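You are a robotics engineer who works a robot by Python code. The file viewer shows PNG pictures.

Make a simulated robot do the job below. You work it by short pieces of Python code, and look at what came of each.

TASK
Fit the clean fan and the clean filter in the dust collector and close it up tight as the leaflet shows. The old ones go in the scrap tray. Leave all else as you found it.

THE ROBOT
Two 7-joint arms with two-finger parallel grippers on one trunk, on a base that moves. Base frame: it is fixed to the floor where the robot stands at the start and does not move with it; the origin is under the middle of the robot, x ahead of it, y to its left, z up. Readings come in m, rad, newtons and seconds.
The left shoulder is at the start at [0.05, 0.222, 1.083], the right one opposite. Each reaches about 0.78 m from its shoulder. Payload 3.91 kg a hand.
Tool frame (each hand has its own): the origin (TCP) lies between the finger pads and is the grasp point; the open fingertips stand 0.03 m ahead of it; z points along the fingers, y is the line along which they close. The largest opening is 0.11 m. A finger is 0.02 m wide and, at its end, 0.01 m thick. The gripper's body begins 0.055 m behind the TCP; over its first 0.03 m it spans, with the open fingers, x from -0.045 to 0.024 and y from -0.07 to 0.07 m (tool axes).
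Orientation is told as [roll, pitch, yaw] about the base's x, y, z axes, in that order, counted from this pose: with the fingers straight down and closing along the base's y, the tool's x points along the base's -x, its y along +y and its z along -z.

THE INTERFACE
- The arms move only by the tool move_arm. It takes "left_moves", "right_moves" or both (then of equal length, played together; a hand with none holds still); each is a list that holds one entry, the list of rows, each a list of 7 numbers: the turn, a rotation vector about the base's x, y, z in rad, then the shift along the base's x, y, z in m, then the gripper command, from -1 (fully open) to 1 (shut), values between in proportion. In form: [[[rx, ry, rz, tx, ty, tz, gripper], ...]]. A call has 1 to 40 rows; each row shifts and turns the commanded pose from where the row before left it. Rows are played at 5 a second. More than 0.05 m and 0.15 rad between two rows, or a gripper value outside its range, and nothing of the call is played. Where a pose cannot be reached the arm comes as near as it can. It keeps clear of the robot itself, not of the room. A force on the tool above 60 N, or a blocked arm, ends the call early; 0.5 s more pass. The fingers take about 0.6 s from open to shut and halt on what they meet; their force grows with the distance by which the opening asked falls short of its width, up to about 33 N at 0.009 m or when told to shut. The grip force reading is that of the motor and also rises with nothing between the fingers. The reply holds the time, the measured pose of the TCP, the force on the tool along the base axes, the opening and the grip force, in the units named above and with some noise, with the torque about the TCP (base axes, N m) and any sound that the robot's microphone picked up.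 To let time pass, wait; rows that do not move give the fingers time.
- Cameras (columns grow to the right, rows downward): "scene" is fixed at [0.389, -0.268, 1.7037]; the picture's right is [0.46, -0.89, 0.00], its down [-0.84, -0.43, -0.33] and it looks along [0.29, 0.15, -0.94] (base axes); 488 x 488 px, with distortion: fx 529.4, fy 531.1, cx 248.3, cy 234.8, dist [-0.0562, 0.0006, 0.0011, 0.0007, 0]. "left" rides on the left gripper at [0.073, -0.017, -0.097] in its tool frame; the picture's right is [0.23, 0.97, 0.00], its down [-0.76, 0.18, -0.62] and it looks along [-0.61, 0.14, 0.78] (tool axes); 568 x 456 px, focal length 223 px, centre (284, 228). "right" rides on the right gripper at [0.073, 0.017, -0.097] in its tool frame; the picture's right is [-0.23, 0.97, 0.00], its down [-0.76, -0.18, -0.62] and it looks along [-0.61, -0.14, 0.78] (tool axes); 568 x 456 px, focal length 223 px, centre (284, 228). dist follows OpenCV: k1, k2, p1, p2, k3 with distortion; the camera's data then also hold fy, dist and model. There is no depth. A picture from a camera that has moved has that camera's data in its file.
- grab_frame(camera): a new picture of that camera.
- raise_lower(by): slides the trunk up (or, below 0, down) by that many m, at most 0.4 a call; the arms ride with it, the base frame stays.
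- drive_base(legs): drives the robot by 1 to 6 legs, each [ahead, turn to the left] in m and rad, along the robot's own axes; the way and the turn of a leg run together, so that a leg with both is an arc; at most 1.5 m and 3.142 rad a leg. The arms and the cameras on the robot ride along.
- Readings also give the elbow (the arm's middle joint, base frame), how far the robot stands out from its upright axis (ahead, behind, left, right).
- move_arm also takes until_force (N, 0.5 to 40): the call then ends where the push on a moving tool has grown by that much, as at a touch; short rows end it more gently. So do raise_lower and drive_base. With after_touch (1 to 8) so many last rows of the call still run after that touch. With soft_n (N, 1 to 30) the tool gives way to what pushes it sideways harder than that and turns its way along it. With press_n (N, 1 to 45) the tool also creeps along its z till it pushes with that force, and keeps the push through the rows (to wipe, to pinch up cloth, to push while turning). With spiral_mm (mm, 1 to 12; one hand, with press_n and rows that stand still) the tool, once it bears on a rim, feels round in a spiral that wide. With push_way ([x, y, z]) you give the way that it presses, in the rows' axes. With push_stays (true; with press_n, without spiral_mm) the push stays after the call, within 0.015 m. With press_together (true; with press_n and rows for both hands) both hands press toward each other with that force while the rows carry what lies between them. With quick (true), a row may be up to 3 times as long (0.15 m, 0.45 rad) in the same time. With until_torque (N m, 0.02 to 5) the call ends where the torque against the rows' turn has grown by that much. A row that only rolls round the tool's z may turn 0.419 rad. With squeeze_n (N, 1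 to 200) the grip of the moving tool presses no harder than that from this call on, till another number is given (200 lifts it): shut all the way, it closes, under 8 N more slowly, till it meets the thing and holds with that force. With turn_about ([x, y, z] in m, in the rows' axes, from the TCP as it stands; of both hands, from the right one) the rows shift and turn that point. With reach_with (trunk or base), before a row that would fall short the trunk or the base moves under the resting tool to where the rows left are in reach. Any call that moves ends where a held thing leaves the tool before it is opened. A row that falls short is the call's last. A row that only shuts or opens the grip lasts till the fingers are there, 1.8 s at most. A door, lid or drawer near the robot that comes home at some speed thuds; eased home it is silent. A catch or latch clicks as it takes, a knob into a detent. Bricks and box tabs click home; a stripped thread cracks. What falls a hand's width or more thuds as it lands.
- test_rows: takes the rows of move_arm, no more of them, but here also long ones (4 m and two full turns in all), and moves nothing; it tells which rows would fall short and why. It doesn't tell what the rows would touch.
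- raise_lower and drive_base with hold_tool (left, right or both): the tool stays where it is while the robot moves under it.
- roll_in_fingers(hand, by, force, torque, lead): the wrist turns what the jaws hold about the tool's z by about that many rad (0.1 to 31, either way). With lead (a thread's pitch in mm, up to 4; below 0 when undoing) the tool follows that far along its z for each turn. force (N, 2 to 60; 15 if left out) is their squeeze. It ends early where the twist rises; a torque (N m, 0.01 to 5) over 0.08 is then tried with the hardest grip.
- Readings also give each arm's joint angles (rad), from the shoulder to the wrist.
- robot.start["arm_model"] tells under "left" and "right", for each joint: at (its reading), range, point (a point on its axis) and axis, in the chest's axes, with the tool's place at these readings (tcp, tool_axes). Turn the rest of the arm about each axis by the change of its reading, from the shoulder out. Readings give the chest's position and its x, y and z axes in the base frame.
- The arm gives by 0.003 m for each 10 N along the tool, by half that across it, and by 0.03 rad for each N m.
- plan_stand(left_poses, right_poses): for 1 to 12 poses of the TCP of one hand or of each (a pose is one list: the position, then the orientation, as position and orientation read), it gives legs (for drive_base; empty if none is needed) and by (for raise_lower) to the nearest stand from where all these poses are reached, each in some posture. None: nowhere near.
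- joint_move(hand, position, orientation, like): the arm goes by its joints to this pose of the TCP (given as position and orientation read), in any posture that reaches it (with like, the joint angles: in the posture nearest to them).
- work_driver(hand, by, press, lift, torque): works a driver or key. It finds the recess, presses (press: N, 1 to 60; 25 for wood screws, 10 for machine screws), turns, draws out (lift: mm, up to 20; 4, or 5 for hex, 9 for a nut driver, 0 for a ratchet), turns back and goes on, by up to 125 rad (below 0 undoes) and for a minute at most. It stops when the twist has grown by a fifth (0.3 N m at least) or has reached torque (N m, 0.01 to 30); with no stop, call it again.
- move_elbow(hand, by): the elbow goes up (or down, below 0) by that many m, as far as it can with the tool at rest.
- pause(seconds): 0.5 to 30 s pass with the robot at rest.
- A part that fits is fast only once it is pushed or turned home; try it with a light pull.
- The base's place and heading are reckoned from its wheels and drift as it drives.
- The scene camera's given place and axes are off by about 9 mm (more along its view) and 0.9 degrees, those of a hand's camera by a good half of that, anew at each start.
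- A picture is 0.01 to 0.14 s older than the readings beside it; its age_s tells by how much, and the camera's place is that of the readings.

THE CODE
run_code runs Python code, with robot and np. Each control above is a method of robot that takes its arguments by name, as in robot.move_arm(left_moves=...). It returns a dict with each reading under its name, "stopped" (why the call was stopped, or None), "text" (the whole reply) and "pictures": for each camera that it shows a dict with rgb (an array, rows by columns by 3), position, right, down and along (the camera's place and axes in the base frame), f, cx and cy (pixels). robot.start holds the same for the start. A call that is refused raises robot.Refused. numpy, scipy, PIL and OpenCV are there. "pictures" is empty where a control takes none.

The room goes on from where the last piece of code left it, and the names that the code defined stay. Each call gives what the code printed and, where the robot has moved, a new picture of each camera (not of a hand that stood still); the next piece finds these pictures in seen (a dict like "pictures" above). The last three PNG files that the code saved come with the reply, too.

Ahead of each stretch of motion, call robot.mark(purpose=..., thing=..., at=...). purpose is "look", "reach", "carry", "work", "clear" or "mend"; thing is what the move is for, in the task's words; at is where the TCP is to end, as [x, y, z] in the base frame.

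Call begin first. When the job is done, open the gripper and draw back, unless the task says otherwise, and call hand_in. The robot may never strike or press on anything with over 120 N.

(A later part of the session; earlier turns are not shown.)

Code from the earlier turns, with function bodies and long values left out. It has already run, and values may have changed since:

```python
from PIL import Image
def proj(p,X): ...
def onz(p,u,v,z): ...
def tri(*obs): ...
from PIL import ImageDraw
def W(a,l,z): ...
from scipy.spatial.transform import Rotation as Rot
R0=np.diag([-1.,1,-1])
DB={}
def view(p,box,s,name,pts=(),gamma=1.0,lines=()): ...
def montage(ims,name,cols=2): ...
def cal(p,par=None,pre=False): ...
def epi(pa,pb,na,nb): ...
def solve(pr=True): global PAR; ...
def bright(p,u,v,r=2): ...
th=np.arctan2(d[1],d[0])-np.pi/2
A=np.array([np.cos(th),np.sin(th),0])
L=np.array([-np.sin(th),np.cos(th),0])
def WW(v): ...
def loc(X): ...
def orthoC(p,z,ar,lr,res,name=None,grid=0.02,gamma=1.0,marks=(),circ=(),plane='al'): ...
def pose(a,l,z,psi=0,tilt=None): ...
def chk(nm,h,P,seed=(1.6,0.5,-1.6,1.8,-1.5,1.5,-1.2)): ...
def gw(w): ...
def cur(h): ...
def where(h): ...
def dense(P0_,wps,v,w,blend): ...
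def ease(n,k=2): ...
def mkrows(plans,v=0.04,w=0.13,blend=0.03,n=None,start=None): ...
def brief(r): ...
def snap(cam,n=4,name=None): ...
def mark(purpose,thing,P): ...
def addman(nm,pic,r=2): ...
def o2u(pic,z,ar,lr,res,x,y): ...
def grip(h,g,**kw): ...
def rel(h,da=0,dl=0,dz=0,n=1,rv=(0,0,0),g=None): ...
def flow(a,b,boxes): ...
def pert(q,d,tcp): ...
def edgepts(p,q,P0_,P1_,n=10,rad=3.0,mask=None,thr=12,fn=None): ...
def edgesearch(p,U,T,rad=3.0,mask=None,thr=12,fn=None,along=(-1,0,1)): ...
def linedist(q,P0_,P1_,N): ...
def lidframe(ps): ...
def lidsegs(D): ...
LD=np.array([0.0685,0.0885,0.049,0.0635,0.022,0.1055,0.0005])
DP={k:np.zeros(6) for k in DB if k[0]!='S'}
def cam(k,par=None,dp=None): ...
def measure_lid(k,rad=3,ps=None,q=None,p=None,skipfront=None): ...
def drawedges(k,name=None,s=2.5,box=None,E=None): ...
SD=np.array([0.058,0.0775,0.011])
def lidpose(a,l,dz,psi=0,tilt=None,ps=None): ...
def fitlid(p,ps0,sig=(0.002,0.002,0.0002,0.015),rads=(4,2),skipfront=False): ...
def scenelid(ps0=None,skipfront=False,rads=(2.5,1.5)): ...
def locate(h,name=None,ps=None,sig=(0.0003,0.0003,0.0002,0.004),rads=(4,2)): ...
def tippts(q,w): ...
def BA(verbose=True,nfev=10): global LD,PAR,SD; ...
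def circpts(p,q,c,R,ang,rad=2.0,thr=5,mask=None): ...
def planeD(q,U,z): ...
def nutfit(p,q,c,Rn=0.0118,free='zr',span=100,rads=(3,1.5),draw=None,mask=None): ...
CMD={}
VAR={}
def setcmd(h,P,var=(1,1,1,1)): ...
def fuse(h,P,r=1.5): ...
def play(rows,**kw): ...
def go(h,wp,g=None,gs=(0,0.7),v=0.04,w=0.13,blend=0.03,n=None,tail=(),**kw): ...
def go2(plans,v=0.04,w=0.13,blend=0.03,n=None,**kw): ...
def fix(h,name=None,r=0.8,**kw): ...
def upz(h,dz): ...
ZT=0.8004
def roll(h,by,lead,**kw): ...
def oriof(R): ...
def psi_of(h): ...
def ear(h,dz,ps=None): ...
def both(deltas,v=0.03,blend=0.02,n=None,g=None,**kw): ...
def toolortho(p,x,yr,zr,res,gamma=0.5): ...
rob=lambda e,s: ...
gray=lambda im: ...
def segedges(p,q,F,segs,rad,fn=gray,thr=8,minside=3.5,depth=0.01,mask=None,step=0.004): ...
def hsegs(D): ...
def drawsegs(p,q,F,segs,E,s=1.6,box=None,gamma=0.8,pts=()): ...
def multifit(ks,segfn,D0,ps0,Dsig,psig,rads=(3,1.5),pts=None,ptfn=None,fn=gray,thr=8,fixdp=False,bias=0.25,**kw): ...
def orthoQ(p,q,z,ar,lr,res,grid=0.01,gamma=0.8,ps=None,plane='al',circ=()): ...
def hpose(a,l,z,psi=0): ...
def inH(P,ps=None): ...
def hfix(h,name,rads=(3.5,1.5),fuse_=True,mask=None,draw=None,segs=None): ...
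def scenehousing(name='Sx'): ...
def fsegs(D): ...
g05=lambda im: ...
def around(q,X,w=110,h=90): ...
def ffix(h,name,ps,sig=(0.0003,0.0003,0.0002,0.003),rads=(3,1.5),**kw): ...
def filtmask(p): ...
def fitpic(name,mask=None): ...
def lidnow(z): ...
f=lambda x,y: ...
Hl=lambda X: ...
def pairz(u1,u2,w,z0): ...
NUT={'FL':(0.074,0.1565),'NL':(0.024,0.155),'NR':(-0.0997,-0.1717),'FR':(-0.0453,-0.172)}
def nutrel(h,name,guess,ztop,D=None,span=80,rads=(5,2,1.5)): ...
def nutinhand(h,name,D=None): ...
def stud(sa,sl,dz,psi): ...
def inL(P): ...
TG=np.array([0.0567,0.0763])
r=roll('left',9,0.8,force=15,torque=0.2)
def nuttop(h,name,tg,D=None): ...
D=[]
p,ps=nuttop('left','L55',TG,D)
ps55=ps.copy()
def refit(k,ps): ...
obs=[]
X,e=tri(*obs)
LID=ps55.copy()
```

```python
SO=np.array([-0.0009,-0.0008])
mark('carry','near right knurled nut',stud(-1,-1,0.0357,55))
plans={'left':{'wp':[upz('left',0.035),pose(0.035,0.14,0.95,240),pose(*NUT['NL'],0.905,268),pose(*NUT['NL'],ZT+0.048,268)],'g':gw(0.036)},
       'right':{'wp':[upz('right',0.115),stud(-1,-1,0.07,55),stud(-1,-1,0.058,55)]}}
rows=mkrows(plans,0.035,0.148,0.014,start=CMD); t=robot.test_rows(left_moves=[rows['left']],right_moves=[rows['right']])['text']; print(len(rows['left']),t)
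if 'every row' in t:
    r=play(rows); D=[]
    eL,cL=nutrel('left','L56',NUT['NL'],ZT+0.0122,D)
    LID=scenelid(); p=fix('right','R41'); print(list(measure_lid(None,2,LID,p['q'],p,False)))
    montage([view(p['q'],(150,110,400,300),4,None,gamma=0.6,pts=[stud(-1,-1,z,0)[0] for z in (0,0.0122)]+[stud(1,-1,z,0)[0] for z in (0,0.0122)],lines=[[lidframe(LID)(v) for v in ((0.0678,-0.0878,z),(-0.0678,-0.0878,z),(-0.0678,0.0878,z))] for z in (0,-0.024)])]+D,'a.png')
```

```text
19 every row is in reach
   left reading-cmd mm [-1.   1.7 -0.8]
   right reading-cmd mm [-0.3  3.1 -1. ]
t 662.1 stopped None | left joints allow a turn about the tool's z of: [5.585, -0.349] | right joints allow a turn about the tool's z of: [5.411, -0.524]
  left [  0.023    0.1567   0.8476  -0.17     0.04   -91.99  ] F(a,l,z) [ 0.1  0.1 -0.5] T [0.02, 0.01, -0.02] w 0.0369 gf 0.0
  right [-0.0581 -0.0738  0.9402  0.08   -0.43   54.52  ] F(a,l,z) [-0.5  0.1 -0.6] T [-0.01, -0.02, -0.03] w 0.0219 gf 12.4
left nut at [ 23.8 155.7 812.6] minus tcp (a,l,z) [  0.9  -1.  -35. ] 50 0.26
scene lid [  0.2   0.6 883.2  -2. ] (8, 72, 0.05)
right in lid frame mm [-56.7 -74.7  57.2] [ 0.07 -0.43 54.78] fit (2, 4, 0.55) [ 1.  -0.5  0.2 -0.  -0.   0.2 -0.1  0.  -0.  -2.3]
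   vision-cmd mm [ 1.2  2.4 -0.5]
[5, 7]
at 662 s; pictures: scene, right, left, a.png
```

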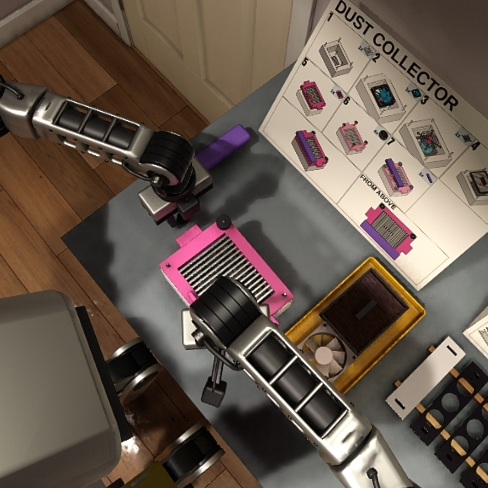

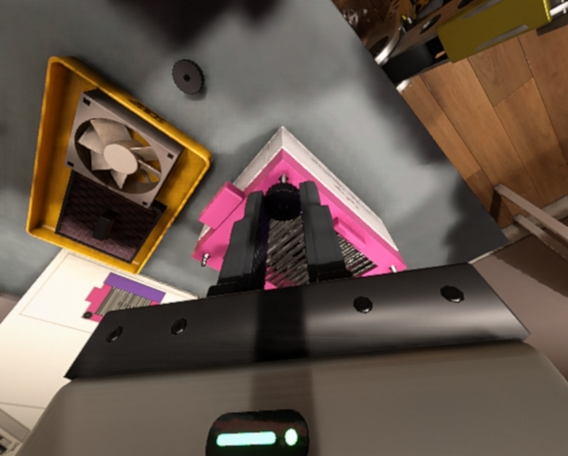

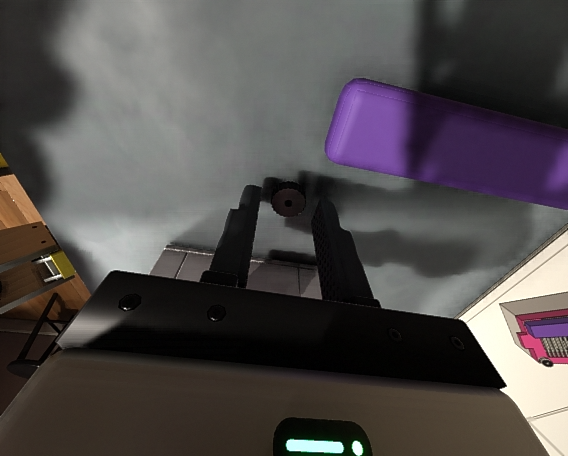

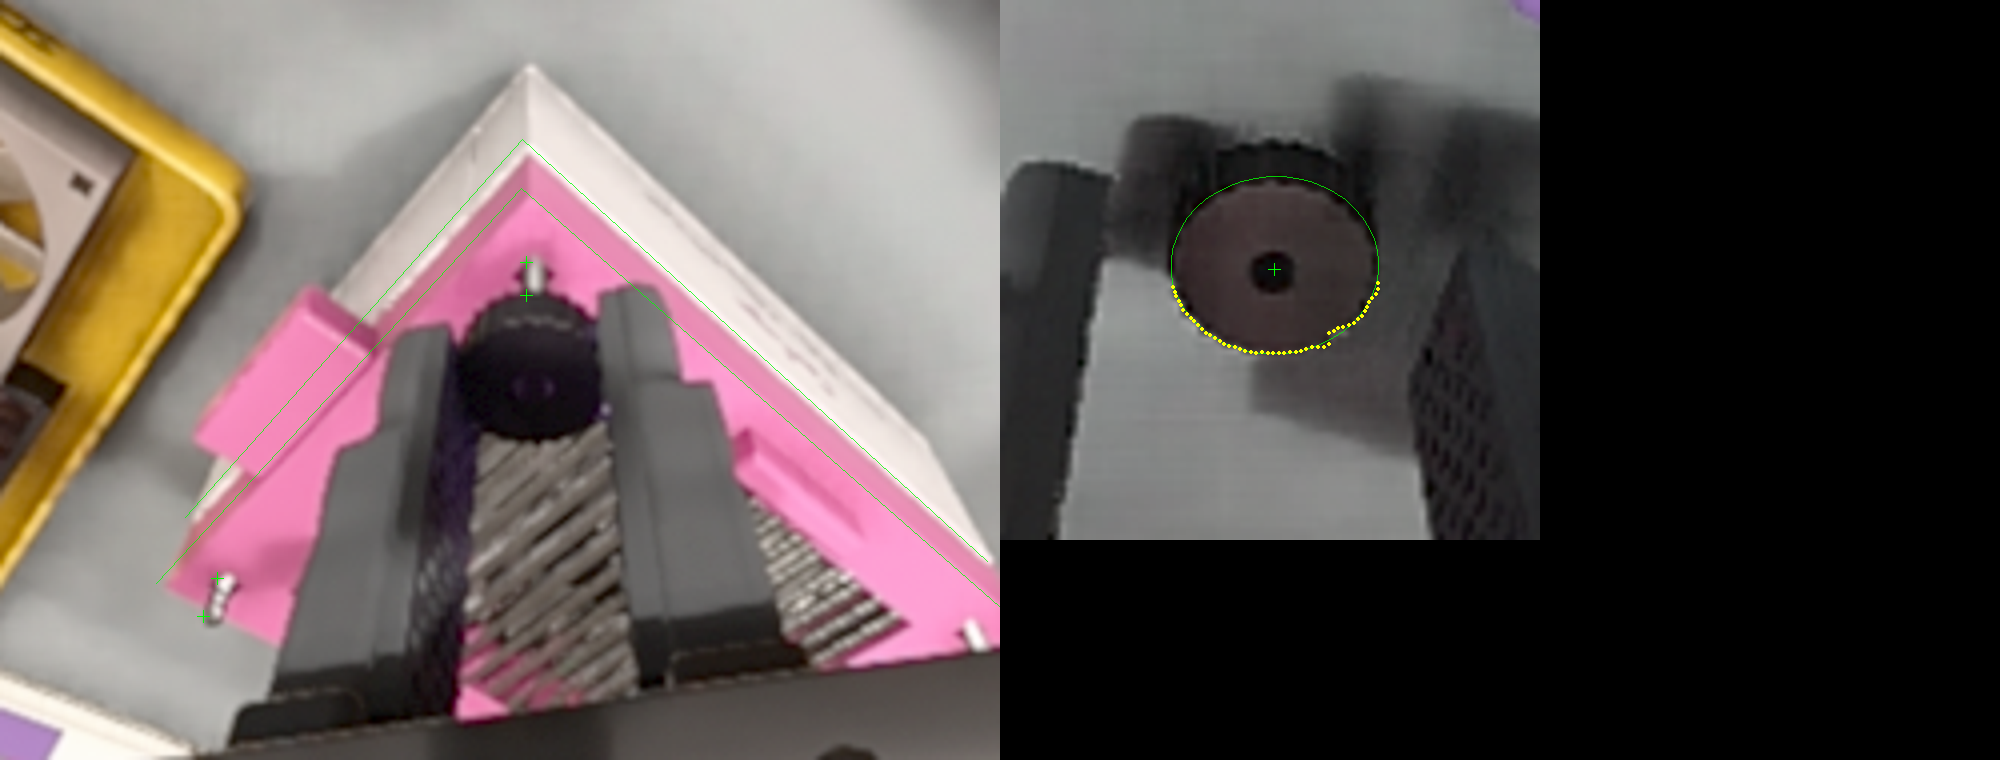

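```python
import inspect
LID=scenelid()
p=snap('right',6,'R42'); q=cal(p)
F=lidframe(LID)
S=stud(-1,-1,0.0122,55)[0]; S0=stud(-1,-1,0.0,55)[0]
view(q,(0,0,568,456),2,'a.png',pts=[S,S0],gamma=0.7)
print(proj(q,S),proj(q,S0))
ps=snap('scene',4,'S13'); Image.fromarray(ps['rgb']).resize((976,976),Image.BICUBIC).save('b.png')
```

```text
scene lid [  0.2   0.7 883.2  -2.1] (8, 72, 0.05)
[279.67311243 184.796736  ] [279.81239669 176.70727639]
at 662 s; pictures: a.png, b.png
```

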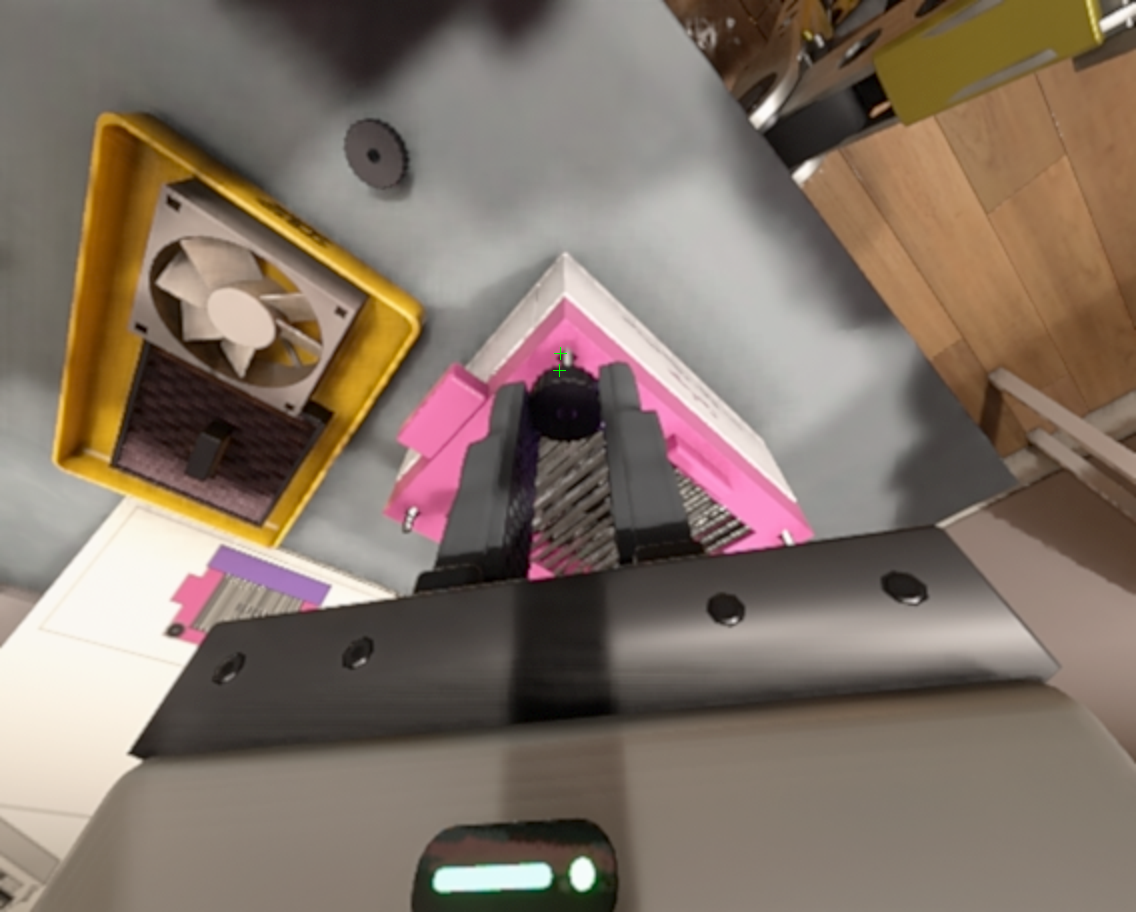

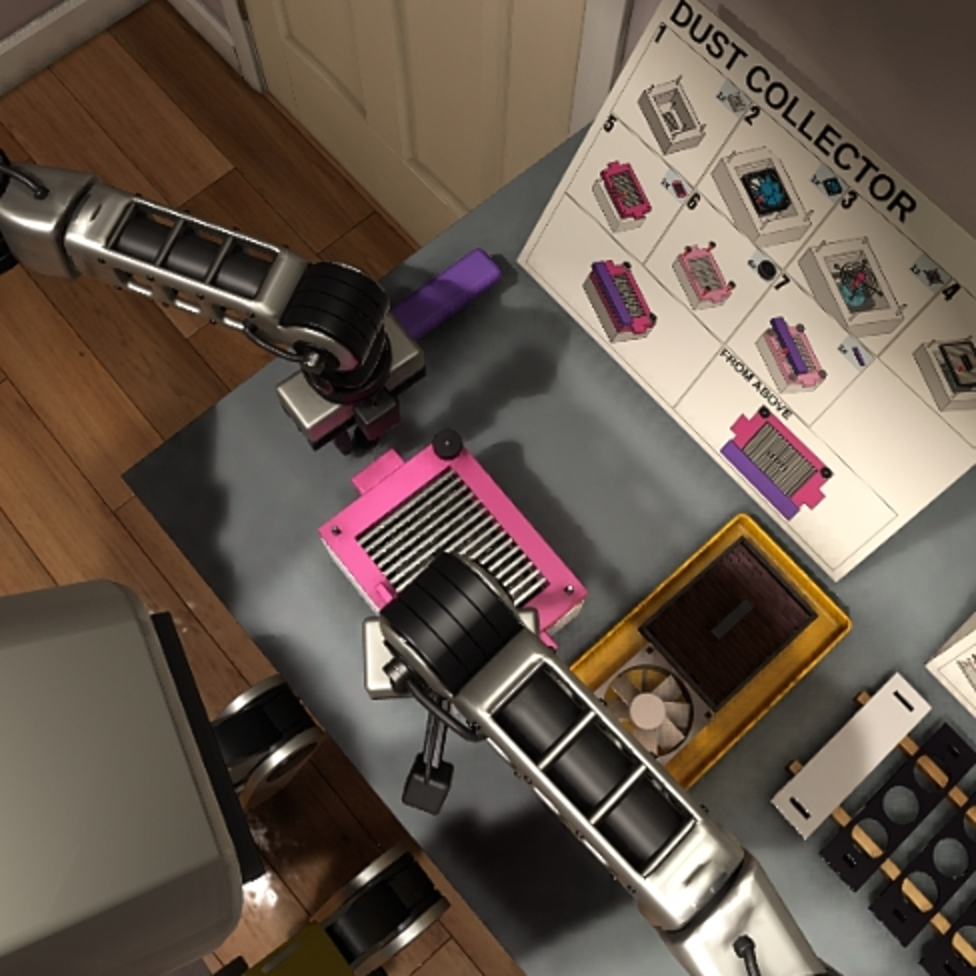

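```python
print(LD)
print(loc(p['tcp']), loc(CMD['right'][0]), loc(stud(-1,-1,0.058,55)[0]))
sg=np.array([s[:2] for s in lidsegs(LD)])
view(q,(240,115,330,235),9,'a.png',pts=[S,S0],gamma=0.7,lines=list(F(sg)))
for n in ['R5','R6','R7','R8','R9','R10','R11','R12']:
    pp=DB[n]; print(n,loc(pp['tcp']).round(4),Rot.from_matrix(pp['Rt']@R0.T).as_euler('xyz',degrees=True).round(1),pp.get('w'))
```

```text
[0.06775262 0.08776789 0.04891033 0.06353775 0.02116693 0.1051898  0.00019531]
[-0.05809149 -0.07380706  0.94022485] [-0.05746885 -0.07555774  0.94074058] [-0.05779419 -0.07687817  0.94120496]
R5 [-0.0577 -0.1511  1.0536] [ -0.   -0.1 -69.3] 0.1102
R6 [-0.0581 -0.077   0.9285] [   0.1    0.1 -144.2] 0.0362
R7 [-0.0574 -0.0785  0.9155] [   0.1    0.1 -144.1] 0.0362
R8 [-0.0574 -0.075   0.9172] [-0.4  0.3 36.2] 0.036
R9 [-0.059  -0.0747  0.9237] [-0.2  0.2 36.4] 0.0218
R10 [ 0.0565 -0.0777  0.9278] [   0.1   -0.2 -159.6] 0.0362
R11 [ 0.055  -0.0781  0.9149] [   0.1    0.4 -158.9] 0.0362
R12 [ 0.0561 -0.0779  0.9218] [ 0.2  0.6 21.2] 0.023
at 662 s; pictures: a.png
```

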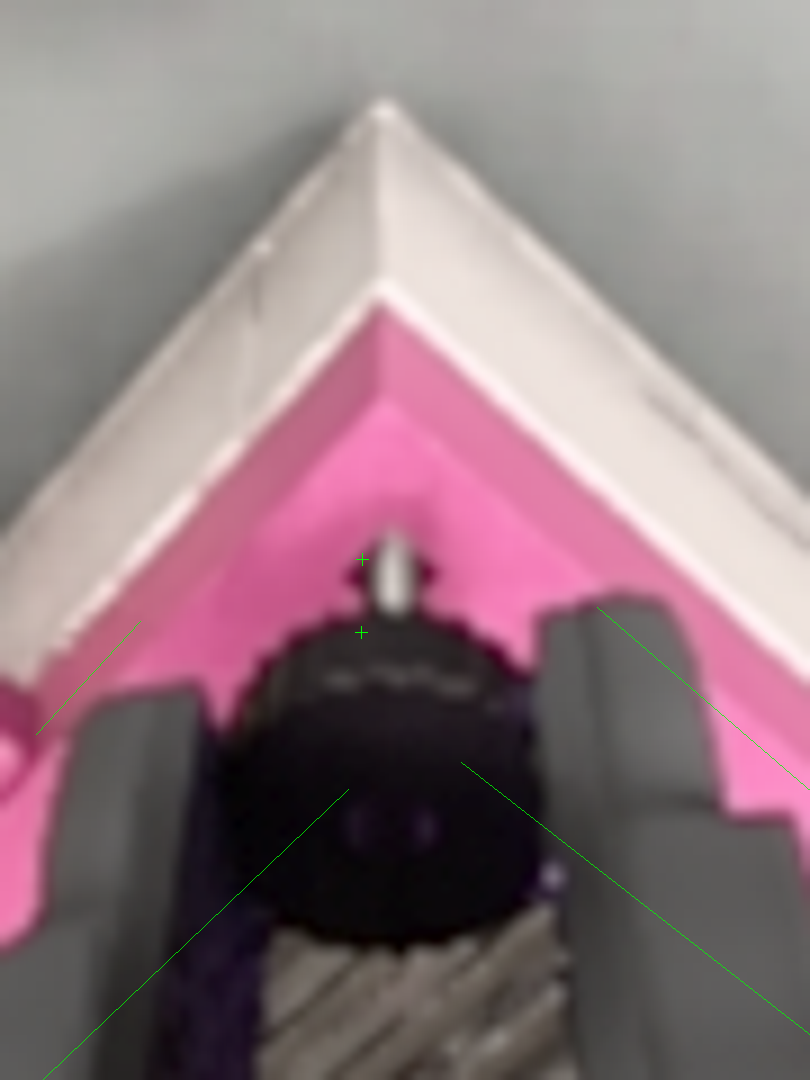

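```python
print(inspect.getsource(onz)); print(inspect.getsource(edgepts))
px=lambda x,y:np.array([(x+0.5)/9-0.5+240,(y+0.5)/9-0.5+115])
def inl(X): 
    Rl=Rot.from_euler('z',th+LID[3]).as_matrix(); return (Rl.T@(X-WW(LID[:3])))*1000
for nm,u,z in [('studfoot',px(393,575),LID[2]),('corner',px(383,397),LID[2]),('lidbot',px(380,300),LID[2]-0.012),('boxbot',px(385,97),ZT)]:
    print(nm,inl(onz(q,u,z)).round(1))
print(inl(S0),inl(p['tcp']))
for i in range(6): print(inl(cur('right')[0]).round(1))
```

```text
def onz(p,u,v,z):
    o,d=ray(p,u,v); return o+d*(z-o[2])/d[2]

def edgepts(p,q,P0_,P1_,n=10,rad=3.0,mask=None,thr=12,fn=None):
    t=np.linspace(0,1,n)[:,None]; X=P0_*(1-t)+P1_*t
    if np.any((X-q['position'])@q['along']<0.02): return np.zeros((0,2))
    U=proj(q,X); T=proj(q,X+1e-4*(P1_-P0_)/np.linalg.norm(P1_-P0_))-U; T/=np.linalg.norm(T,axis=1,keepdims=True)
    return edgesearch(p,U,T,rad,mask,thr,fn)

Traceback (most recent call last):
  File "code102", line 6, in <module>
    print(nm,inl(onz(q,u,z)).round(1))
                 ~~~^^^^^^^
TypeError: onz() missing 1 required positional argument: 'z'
at 662 s; pictures: none, as the robot has not moved
```

```python
for nm,u,z in [('studfoot',px(393,575),LID[2]),('corner',px(383,397),LID[2]),('lidbot',px(380,300),LID[2]-0.012),('lidbot',px(380,300),LID[2]-0.024),('boxbot',px(385,97),ZT)]:
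    print(nm,inl(onz(q,*u,z)).round(1))
print(inl(S0),inl(p['tcp']))
for i in range(3): print(inl(cur('right')[0]).round(1))
print(inl(q['position']))
```

```text
studfoot [-58.4 -74.8   0. ]
corner [-69.3 -85.6   0. ]
lidbot [-71.5 -88.  -12. ]
lidbot [-68.2 -85.  -24. ]
boxbot [-69.1 -85.2 -82.8]
[-57.79353629 -77.64870904   0.        ] [-58.09718326 -74.57821907  57.0198878 ]
[-58.1 -74.6  57. ]
[-58.1 -74.6  57. ]
[-58.1 -74.6  57. ]
[-116.47993572 -127.9149854   151.69895857]
at 662 s; pictures: none, as the robot has not moved
```

```python
h='right'
CMD[h]=(F((-0.0567,-0.0767,0.0574)),CMD[h][1]); VAR[h]=np.r_[0.2,0.2,0.3,0.2]
P=stud(-1,-1,0.0475,55); P=(P[0]-P[1]@np.array([0.0006,0,0]),P[1])
mark('carry','nut',stud(-1,-1,0.036,55))
go(h,[P],v=0.004,until_force=2.5)
p=snap('right',6,'R43'); q=cal(p)
print(inl(p['tcp']),inl(CMD[h][0]),inl(P[0]))
view(q,(240,115,330,235),9,'a.png',pts=[S,S0,F((-LD[0],-LD[1],0))],gamma=0.7,lines=list(F(sg)))
```

```text
right reading-cmd mm [ 1.5 -0.9 -0.5]
t 663.4 stopped None | right joints allow a turn about the tool's z of: [5.411, -0.524]
  right [-0.0559 -0.0772  0.9302  0.14    0.12   54.39  ] F(a,l,z) [ 0.3  1.  -0.1] T [-0.04, 0.01, 0.01] w 0.0219 gf 12.1
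[-55.89829275 -78.00619272  47.00197186] [-57.27704624 -77.25154836  47.4258256 ] [-57.44939043 -77.15721781  47.5       ]
at 663 s; pictures: scene, right, a.png
```

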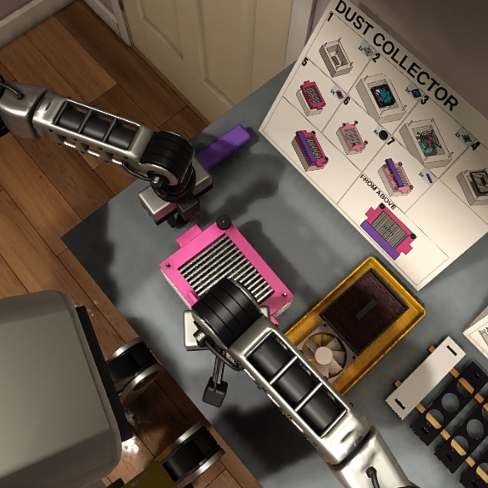

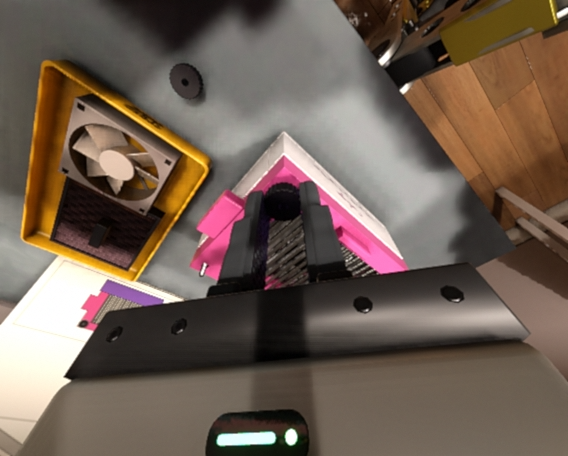

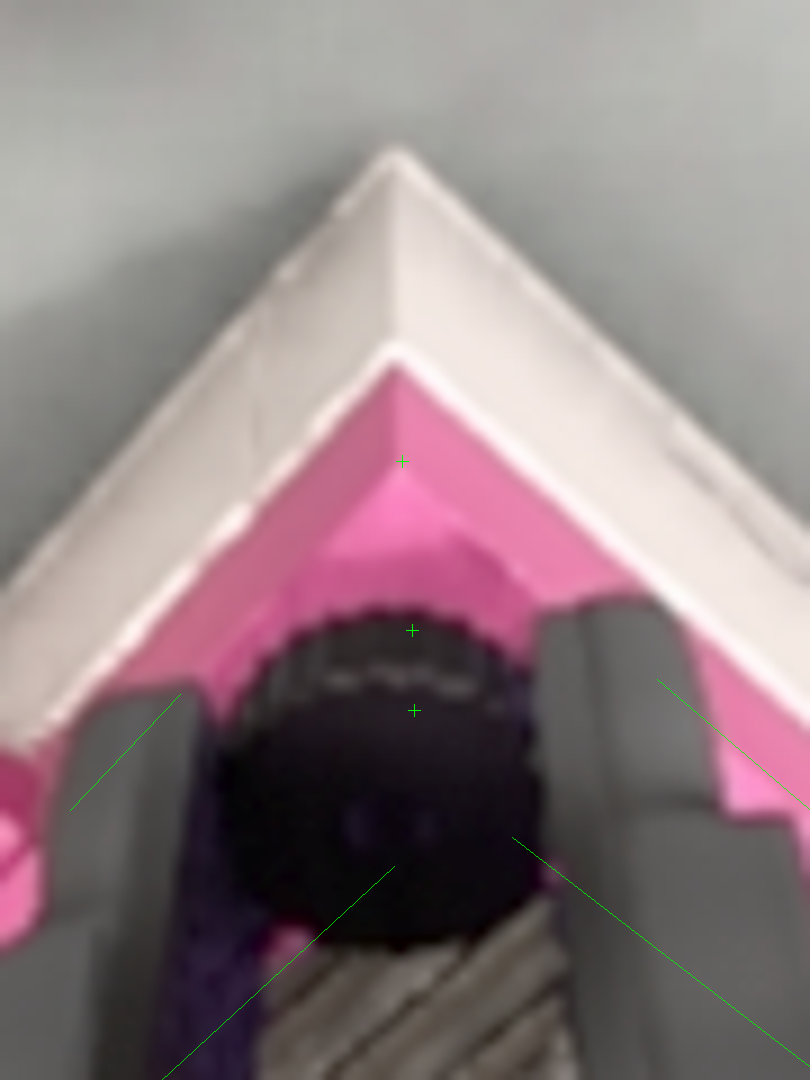

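```python
CMD[h]=(F((-0.05615,-0.07775,0.0472)),CMD[h][1]); VAR[h]=np.r_[0.2,0.2,0.3,0.2]
P=stud(-1,-1,0.0462,55); P=(P[0]-P[1]@np.array([0.0006,0,0]),CMD[h][1])
go(h,[P],n=2,until_force=2.5)
p=snap('right',6,'R44'); q=cal(p)
print(inl(p['tcp']),inl(CMD[h][0]),inl(P[0]))
view(q,(240,115,330,235),9,'a.png',pts=[S,S0,F((-LD[0],-LD[1],0))],gamma=0.7,lines=list(F(sg)))
```

```text
right reading-cmd mm [-0.9  1.4 -0.4]
t 664.0 stopped None | right joints allow a turn about the tool's z of: [5.411, -0.524]
  right [-0.0584 -0.075   0.929   0.1     0.16   54.48  ] F(a,l,z) [-0.4 -0.5  0. ] T [-0.03, 0.02, -0.03] w 0.0219 gf 12.8
[-58.37846278 -75.80739293  45.7659181 ] [-57.55262069 -77.00723727  46.1353495 ] [-57.44939043 -77.15721781  46.2       ]
at 664 s; pictures: scene, a.png
```

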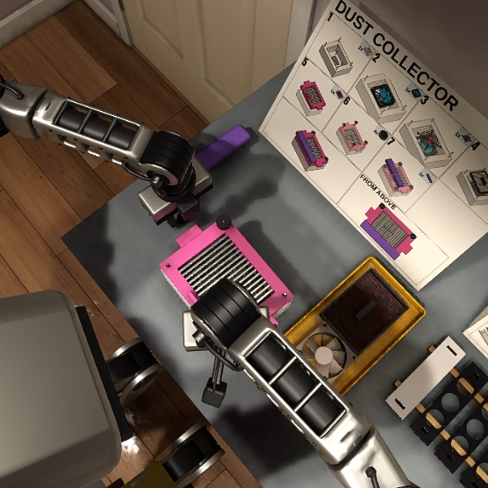

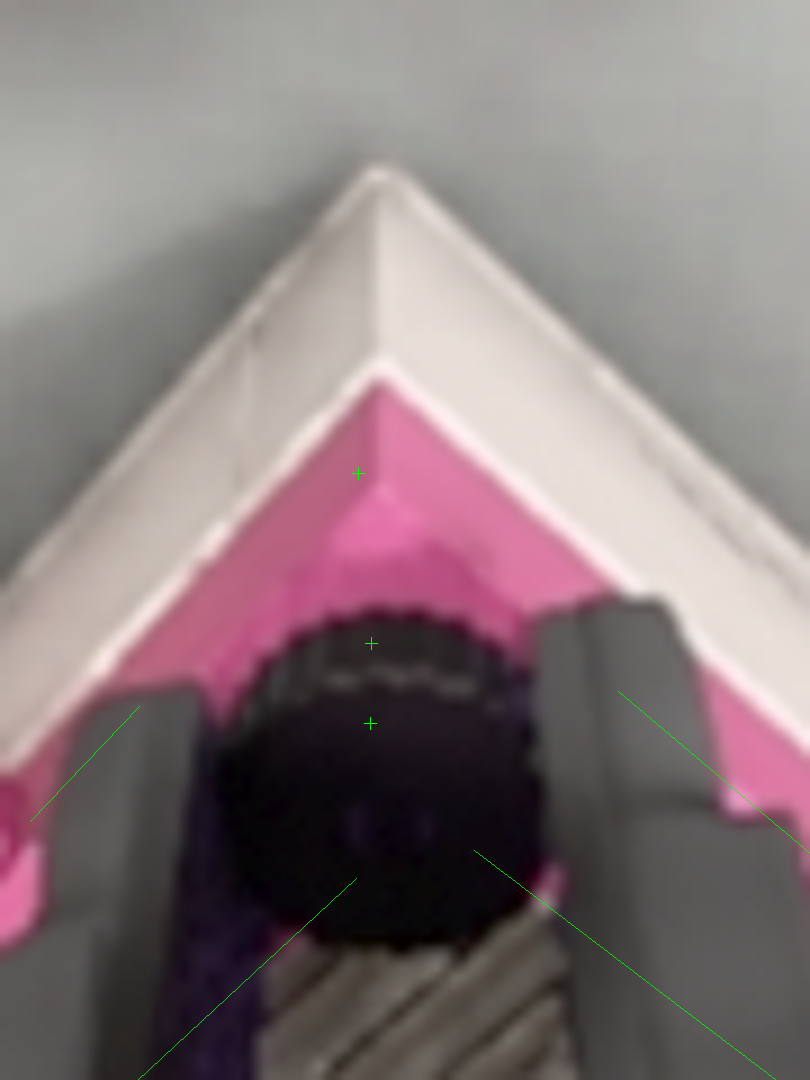

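```python
r=play({h:rel(h,dz=-0.0135,n=8)},until_force=3)
print(r['text'][:600])
p=snap('right',6,'R45'); q=cal(p)
print(inl(p['tcp']),inl(CMD[h][0]))
view(q,(240,115,330,235),9,'a.png',pts=[S,S0,F((-LD[0],-LD[1],0))],gamma=0.7,lines=list(F(sg)))
```

```text
right reading-cmd mm [-1.1  0.9 11.6]
t 665.0 stopped stopped in row 3 (right hand): the force on the tool changed by as much as was asked; the commanded pose now lies on the row's line, as far along as the tool got | right joints allow a turn about the tool's z of: [5.411, -0.524] | stopped in row 3 (right hand): the force on the tool changed by as much as was asked; the commanded pose now lies on the row's line, as far along as the tool got
  right [-0.0586 -0.0753  0.9274  0.11    0.02   54.5   ] F(a,l,z) [0.5 1.1 0.5] T [-0.01, 0.01, -0.02] w 0.0219 gf 12.6
time: 665.0
left_position: [0.6395, -0.0195, 0.8472]
left_orientation: [-0.004, 0.004, -2.026]
left_contact_force: [0.5, 0.1, -0.7]
left_ft_torque: [-0.01, 0.01, 0.02]
left_width: 0.0369
left_gripper_force: 0.1
left_joint angles: [1.339, 0.922, -1.45, 1.97, -1.723, 1.567, 2.59]
left_elbow: [0.5955, 0.2663, 1.0418]
right_position: [0.4698, -0.1997, 0.9269]
right_orientation: [0.001, 0.002, 0.532]
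right_contact_force: [0.9, 0.8, 0.5]
right_ft_torque: [-0.01, 0.01, -0.02]
right_width: 0.0219
right_gripper_force: 12.6
right_joint angles: [1.538, 0.37, -1.424, 2.046, -1.534, 1.703, -2.429]
right_el
[-58.60489631 -76.07793807  44.23321032] [-57.78671224 -76.80050332  44.00657423]
at 665 s; pictures: scene, a.png
```

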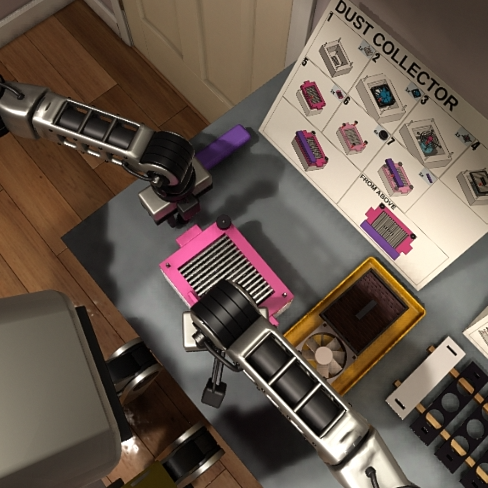

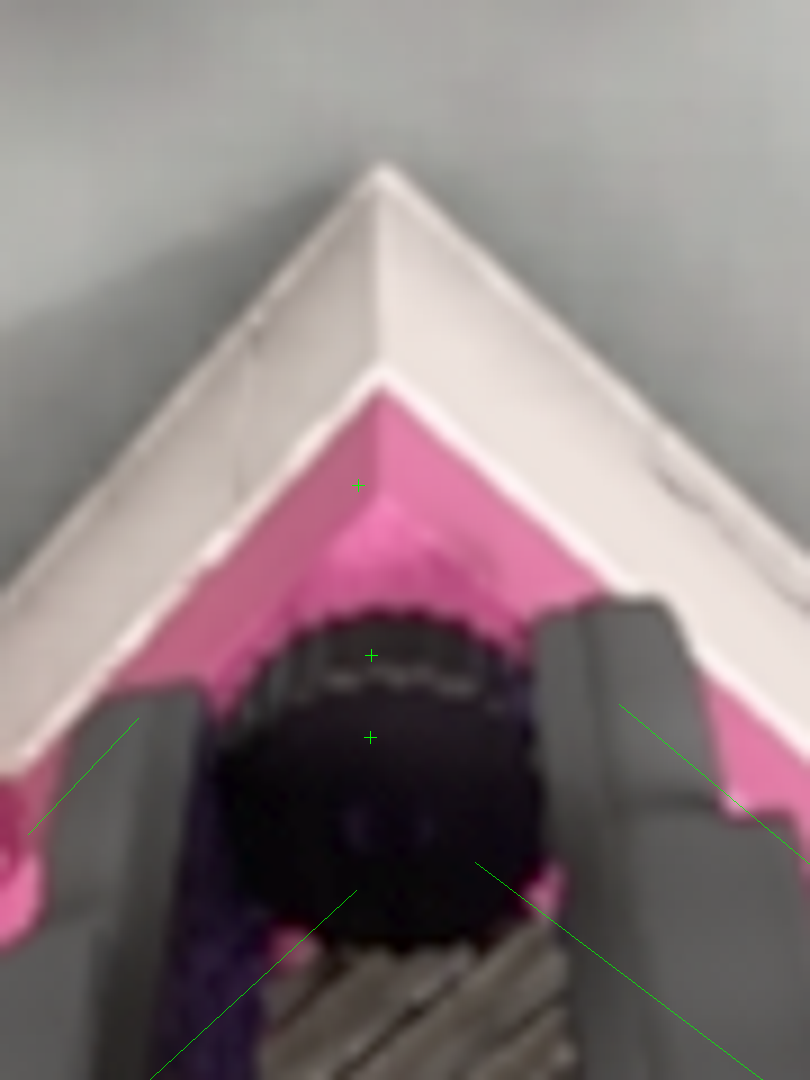

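```python
ims=[]
for n in ['R39','R40','L49','L50','L51','L52','L53','L54','L55','L56','S12']:
    pp=DB[n]; qq=cal(pp)
    if pp['cam']!='scene':
        x,E,qu=fitlid(pp,LID,(0.0003,0.0003,0.0002,0.004)); qq=pert(qq,x[:6],pp['tcp']); FF=lidframe(LID+x[6:])
    else: FF=F; qu=None
    T=FF((-SD[0]+SO[0],-SD[1]+SO[1],0.0122)); B=FF((-SD[0]+SO[0],-SD[1]+SO[1],0)); Hc=FF((-SD[0],-SD[1],0))
    u=proj(qq,(T+B)/2).round().astype(int)
    print(n,u,qu,inl(qq['position']).round(0))
    if 20<u[0]<540 and 20<u[1]<430:
        im=view(qq,(u[0]-18,u[1]-18,u[0]+18,u[1]+18),10,None,pts=[T,B],gamma=0.8); ImageDraw.Draw(im).text((3,3),n,fill=(0,255,0)); ims.append(im)
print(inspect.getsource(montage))
W=Image.new('RGB',(360*4,360*((len(ims)+3)//4)))
for i,im in enumerate(ims): W.paste(im,(360*(i%4),360*(i//4)))
W.save('a.png')
D=[]; nutinhand('right','R46',D); D[0].save('b.png')
```

```text
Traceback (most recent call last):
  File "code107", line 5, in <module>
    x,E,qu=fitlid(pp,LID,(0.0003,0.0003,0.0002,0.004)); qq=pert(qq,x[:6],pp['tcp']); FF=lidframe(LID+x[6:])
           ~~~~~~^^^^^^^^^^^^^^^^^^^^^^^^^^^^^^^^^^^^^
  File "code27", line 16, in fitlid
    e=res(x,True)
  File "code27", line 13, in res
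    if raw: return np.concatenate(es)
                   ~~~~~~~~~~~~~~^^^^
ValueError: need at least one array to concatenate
at 665 s; pictures: none, as the robot has not moved
```

```python
ims=[]
for n in ['R39','R40','L49','L50','L51','L52','L53','L54','L55','L56','S12']:
    pp=DB[n]; qq=cal(pp); FF=F; qu=None
    if pp['cam']!='scene':
        try:
            x,E,qu=fitlid(pp,LID,(0.0003,0.0003,0.0002,0.004)); qq=pert(qq,x[:6],pp['tcp']); FF=lidframe(LID+x[6:])
        except Exception as e: qu='nofit'
    T=FF((-SD[0]+SO[0],-SD[1]+SO[1],0.0122)); B=FF((-SD[0]+SO[0],-SD[1]+SO[1],0)); Hc=FF((-SD[0],-SD[1],0))
    u=proj(qq,(T+B)/2).round().astype(int)
    print(n,u,qu,inl(qq['position']).round(0))
    if 20<u[0]<540 and 20<u[1]<430:
        im=view(qq,(u[0]-18,u[1]-18,u[0]+18,u[1]+18),10,None,pts=[T,B],gamma=0.8); ImageDraw.Draw(im).text((3,3),n,fill=(0,255,0)); ims.append(im)
W=Image.new('RGB',(360*4,360*((len(ims)+3)//4)))
for i,im in enumerate(ims): W.paste(im,(360*(i%4),360*(i//4)))
W.save('a.png')
D=[]; nutinhand('right','R46',D); D[0].save('b.png')
```

```text
R39 [411 358] nofit [-175. -195.   59.]
R40 [426 387] nofit [-173. -195.   44.]
L49 [101 413] nofit [ 54. 237.  61.]
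L50 [ 89 436] (1, 3, 0.11) [ 54. 234.  45.]
L51 [153 291] (8, 96, 0.18) [ 34. 154. 150.]
L52 [147 298] (8, 88, 0.27) [ 37. 156. 143.]
L53 [144 306] (7, 81, 0.15) [ 36. 155. 133.]
L54 [-83 100] (11, 115, 0.16) [-22. 100. 129.]
L55 [488 282] (14, 132, 0.15) [135.  60. 129.]
L56 [163 420] nofit [  5. 235.  60.]
S12 [228 341] None [-113. -172.  818.]
right nut top in tool x,y mm 1.1 0.2 45 0.4
at 665 s; pictures: a.png, b.png
```

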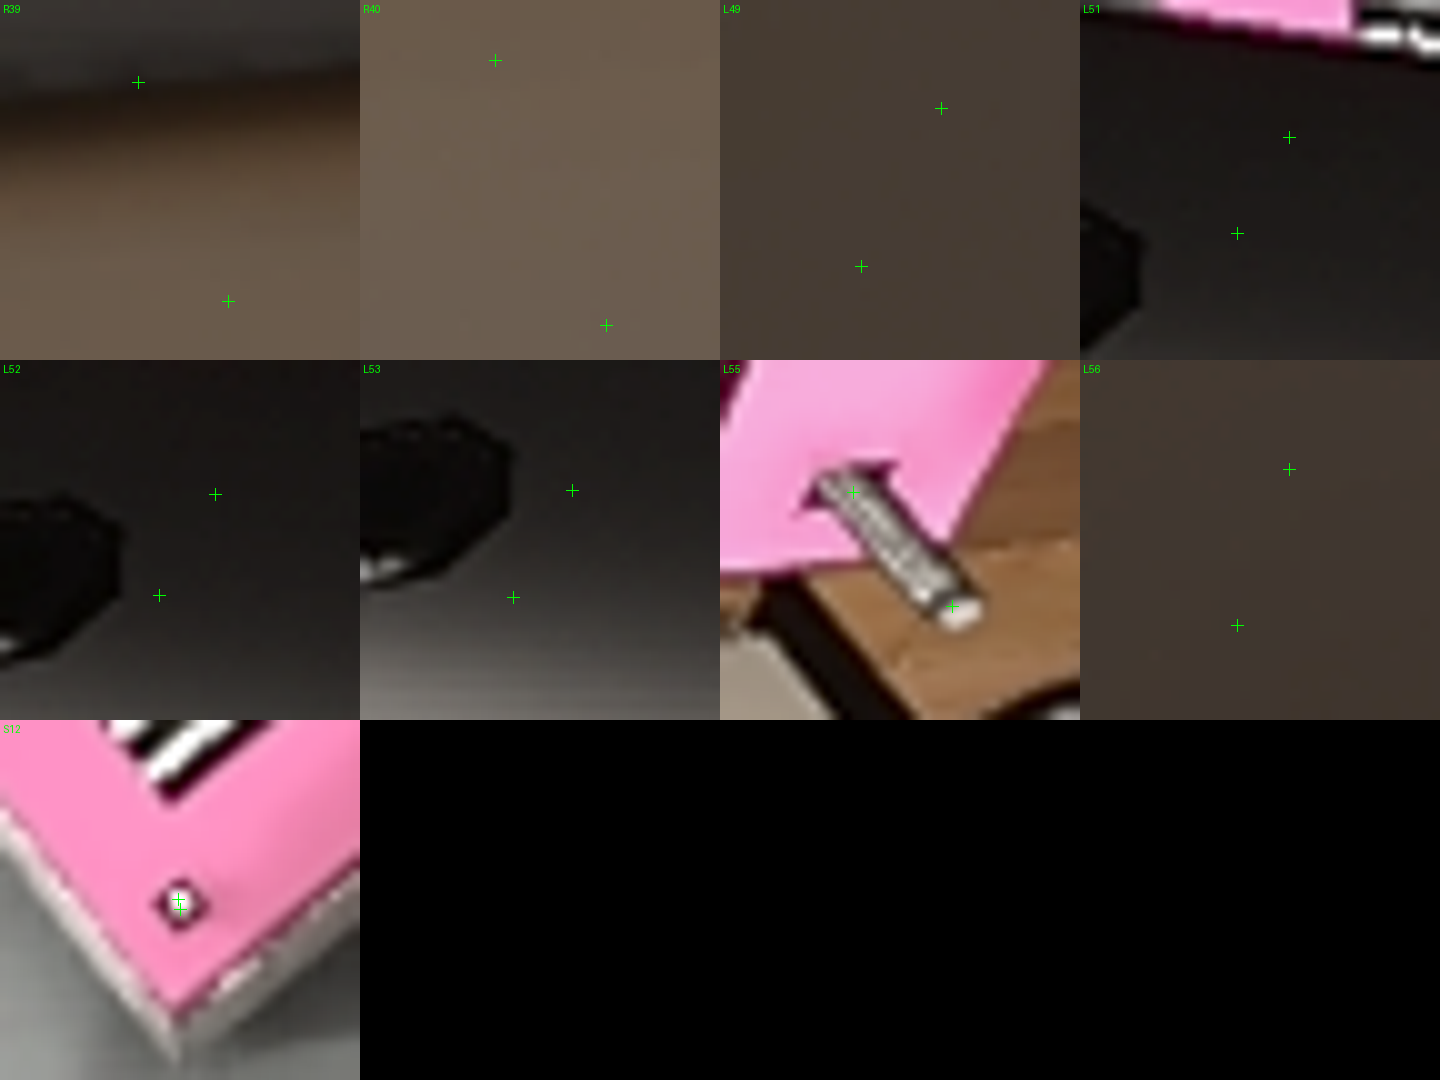

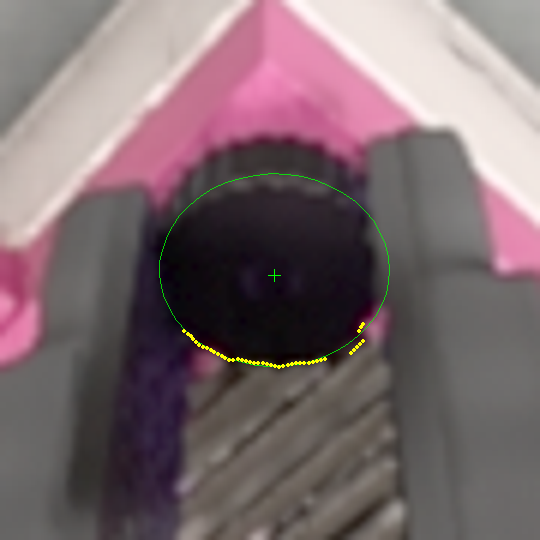

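```python
def toolq(n):
    pp=DB[n]; return cal({'cam':pp['cam'],'Rt':R0.copy(),'tcp':np.zeros(3),'f':222.9,'cx':284.,'cy':228.,'rgb':pp['rgb']})
snap('right',16,'R46')
ims=[]
an=np.linspace(0,2*np.pi,60); C=np.stack([np.cos(an),np.sin(an),0*an],1)
for n in ['R46','R42','L51','L52','L53','R9']:
    qq=toolq(n); c=np.array([0,0,-0.0203]); u=proj(qq,c).round().astype(int)
    qq['rgb']=np.clip(qq['rgb'].astype(float)*3,0,255).astype(np.uint8)
    im=view(qq,(u[0]-24,u[1]-28,u[0]+24,u[1]+20),10,None,pts=[c],gamma=0.6,lines=[c+0.01187*C,c+0.003*C,c+0.01187*C[15:45]-[0,0,0.0122]]); ImageDraw.Draw(im).text((3,3),n,fill=(0,255,0)); ims.append(im)
W=Image.new('RGB',(480*3,480*2))
for i,im in enumerate(ims): W.paste(im,(480*(i%3),480*(i//3)))
W.save('a.png')
```

```text
at 665 s; pictures: a.png
```

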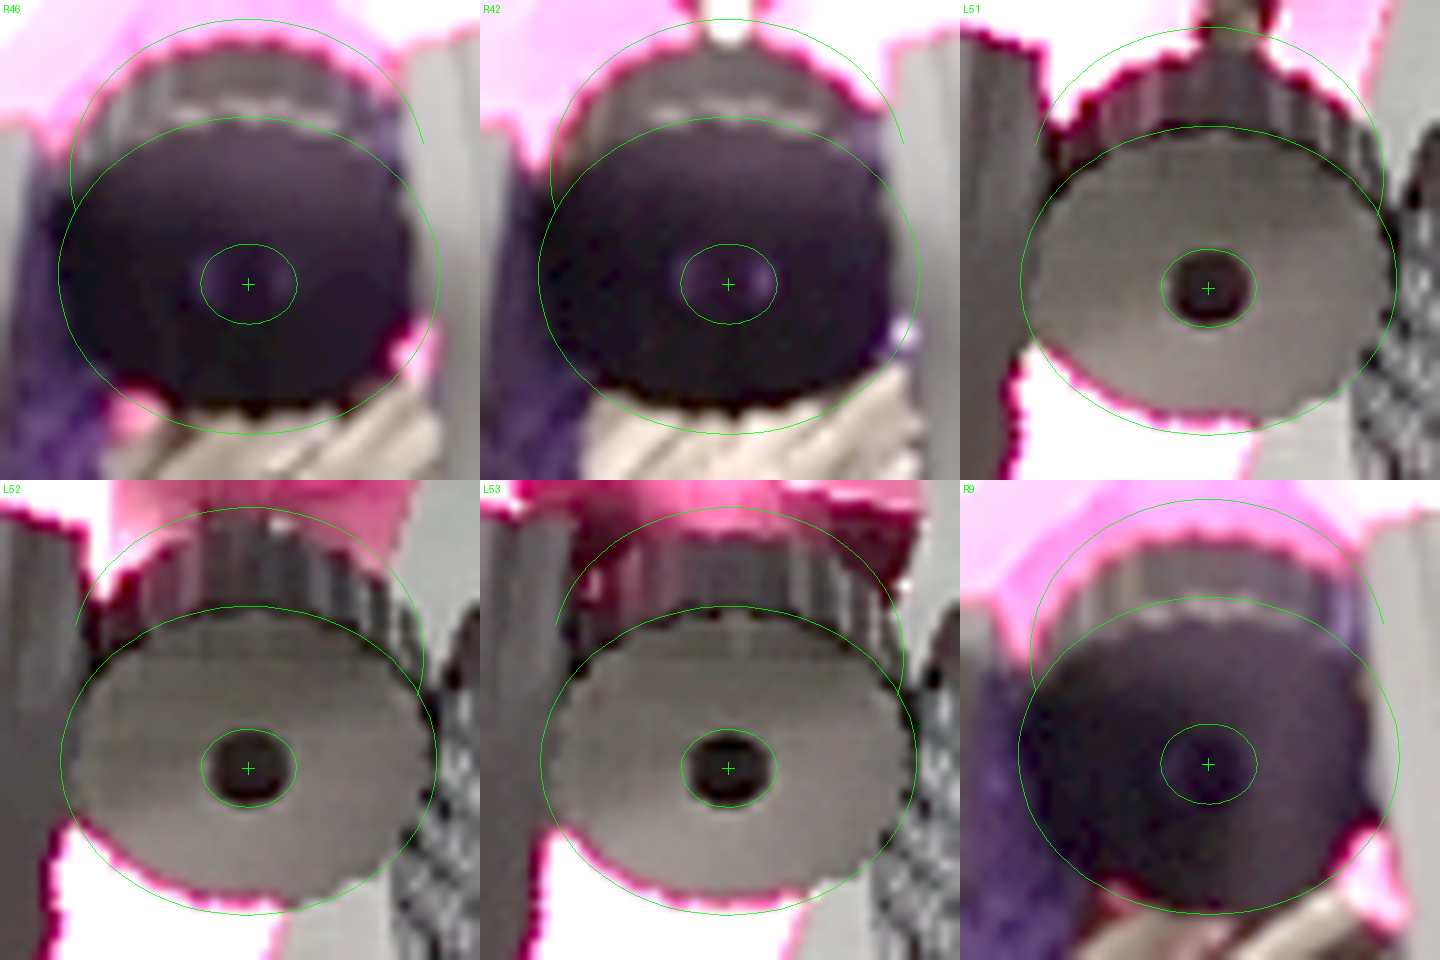

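```python
mark('work','nut',stud(-1,-1,0.036,55))
r=play({h:rel(h,n=3)},press_n=5,spiral_mm=2)
print([l for l in r['text'].split('\n') if not l.startswith('left')])
p=snap('right',6,'R47'); q=cal(p)
print(inl(p['tcp']),inl(CMD[h][0]))
view(q,(240,115,330,235),9,'a.png',pts=[S,S0,F((-LD[0],-LD[1],0))],gamma=0.7,lines=list(F(sg)))
```

```text
Traceback (most recent call last):
  File "code110", line 1, in <module>
    mark('work','nut',stud(-1,-1,0.036,55))
    ~~~~^^^^^^^^^^^^^^^^^^^^^^^^^^^^^^^^^^^
  File "code16", line 64, in mark
    def mark(purpose,thing,P): robot.mark(purpose=purpose,thing=thing,at=[float(x) for x in (P[0] if isinstance(P,tuple) else P)])
                                                                          ~~~~~^^^
TypeError: only length-1 arrays can be converted to Python scalars
at 665 s; pictures: none, as the robot has not moved
```

```python
print(np.shape(C),th,A,L)
```

```text
(60, 3) -0.42168204022519484 [ 0.91240178 -0.40929573  0.        ] [0.40929573 0.91240178 0.        ]
at 665 s; pictures: none, as the robot has not moved
```

```python
CIRC=C.copy()
C=F((0,0,0))-LID[0]*A-LID[1]*L-np.array([0,0,LID[2]]); print(C, loc(DB['R42']['tcp']))
import types,dis
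def gl(co):
    s={i.argval for i in dis.get_instructions(co) if i.opname=='LOAD_GLOBAL'}
    for k in co.co_consts:
        if isinstance(k,types.CodeType): s|=gl(k)
    return s
used={}
for k,v in list(globals().items()):
    if isinstance(v,types.FunctionType):
        for g in gl(v.__code__):
            if g in globals() and len(g)<=3 and not isinstance(globals()[g],types.ModuleType): used.setdefault(g,[]).append(k)
print({k:v[:6] for k,v in used.items()})
```

```text
[ 0.55420589 -0.15424226  0.        ] [-0.05809149 -0.07380706  0.94022485]
{'ray': ['onz', 'tri'], 'uv': ['T3'], 'P0': ['T3'], 'bs': ['T3'], 'bl': ['T3'], 'tri': ['T3', 'resid', 'addman'], 'br': ['T3'], 'R0': ['Rof', 'pose', 'where', 'locate', 'oriof', 'psi_of'], 'Rot': ['Rof', 'fk', 'ik', 'evalstand', 'cal', 'pose'], 'AM': ['fk', 'ik'], 'fk': ['ik', 'evalstand'], 'W': ['evalstand'], 'ik': ['evalstand', 'chk'], 'S': ['evalstand'], 'Rof': ['evalstand'], 'ST': ['show', 'snap', 'chk', 'brief'], 'DB': ['snap', 'match', 'resid', 'addman', 'o2u', 'cam'], 'MN': ['addtcp', 'cal'], 'PAR': ['cal', 'solve', 'BA', 'tippts'], 'cal': ['gmask', 'match', 'resid', 'orthoC', 'addman', 'o2u'], 'epi': ['match', 'resid', 'BA'], 'FO': ['resid', 'BA'], 'MAN': ['resid', 'addman'], 'L': ['WW', 'loc', 'pose', 'brief', 'play', 'rel'], 'A': ['WW', 'loc', 'pose', 'brief', 'play', 'rel'], 'C': ['WW', 'loc'], 'WW': ['orthoC', 'pose', 'o2u', 'lidframe', 'locate', 'inH'], 'th': ['pose', 'where', 'lidframe', 'locate', 'psi_of', 'inH'], 'cur': ['where', 'mkrows', 'play', 'roll'], 'loc': ['where', 'nutrel'], 'GR': ['mkrows', 'play', 'rel', 'roll'], 'CMD': ['play', 'go', 'f', 'setcmd', 'fuse', 'go2'], 'VAR': ['play', 'setcmd', 'fuse', 'roll'], 'onz': ['flow', 'pairz'], 'DP': ['cam', 'BA', 'locate', 'multifit', 'hfix', 'fitpic'], 'EP': ['measure_lid',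 'drawedges', 'BA', 'lidnow'], 'cam': ['measure_lid', 'drawedges', 'BA', 'hfix'], 'LD': ['measure_lid', 'drawedges', 'BA', 'fitlid'], 'LE': ['drawedges', 'BA', 'lidnow'], 'FX': ['BA'], 'DW': ['BA'], 'SD': ['BA', 'stud'], 'LID': ['lidpose', 'scenelid', 'locate', 'inL', 'inl'], 'EST': ['locate', 'fix', 'hfix'], 'gw': ['roll'], 'EAR': ['ear'], 'go2': ['both'], 'rob': ['multifit', 'hfix', 'fitpic'], 'HP': ['orthoQ', 'hpose', 'inH', 'hfix', 'scenehousing', 'fitpic'], 'HD': ['hfix', 'scenehousing', 'fitpic'], 'inH': ['hfix'], 'g05': ['ffix'], 'FD': ['ffix'], 'q': ['pairz'], 'Hl': ['pairz'], 'SO': ['stud'], 'gl': ['gl']}
at 665 s; pictures: none, as the robot has not moved
```

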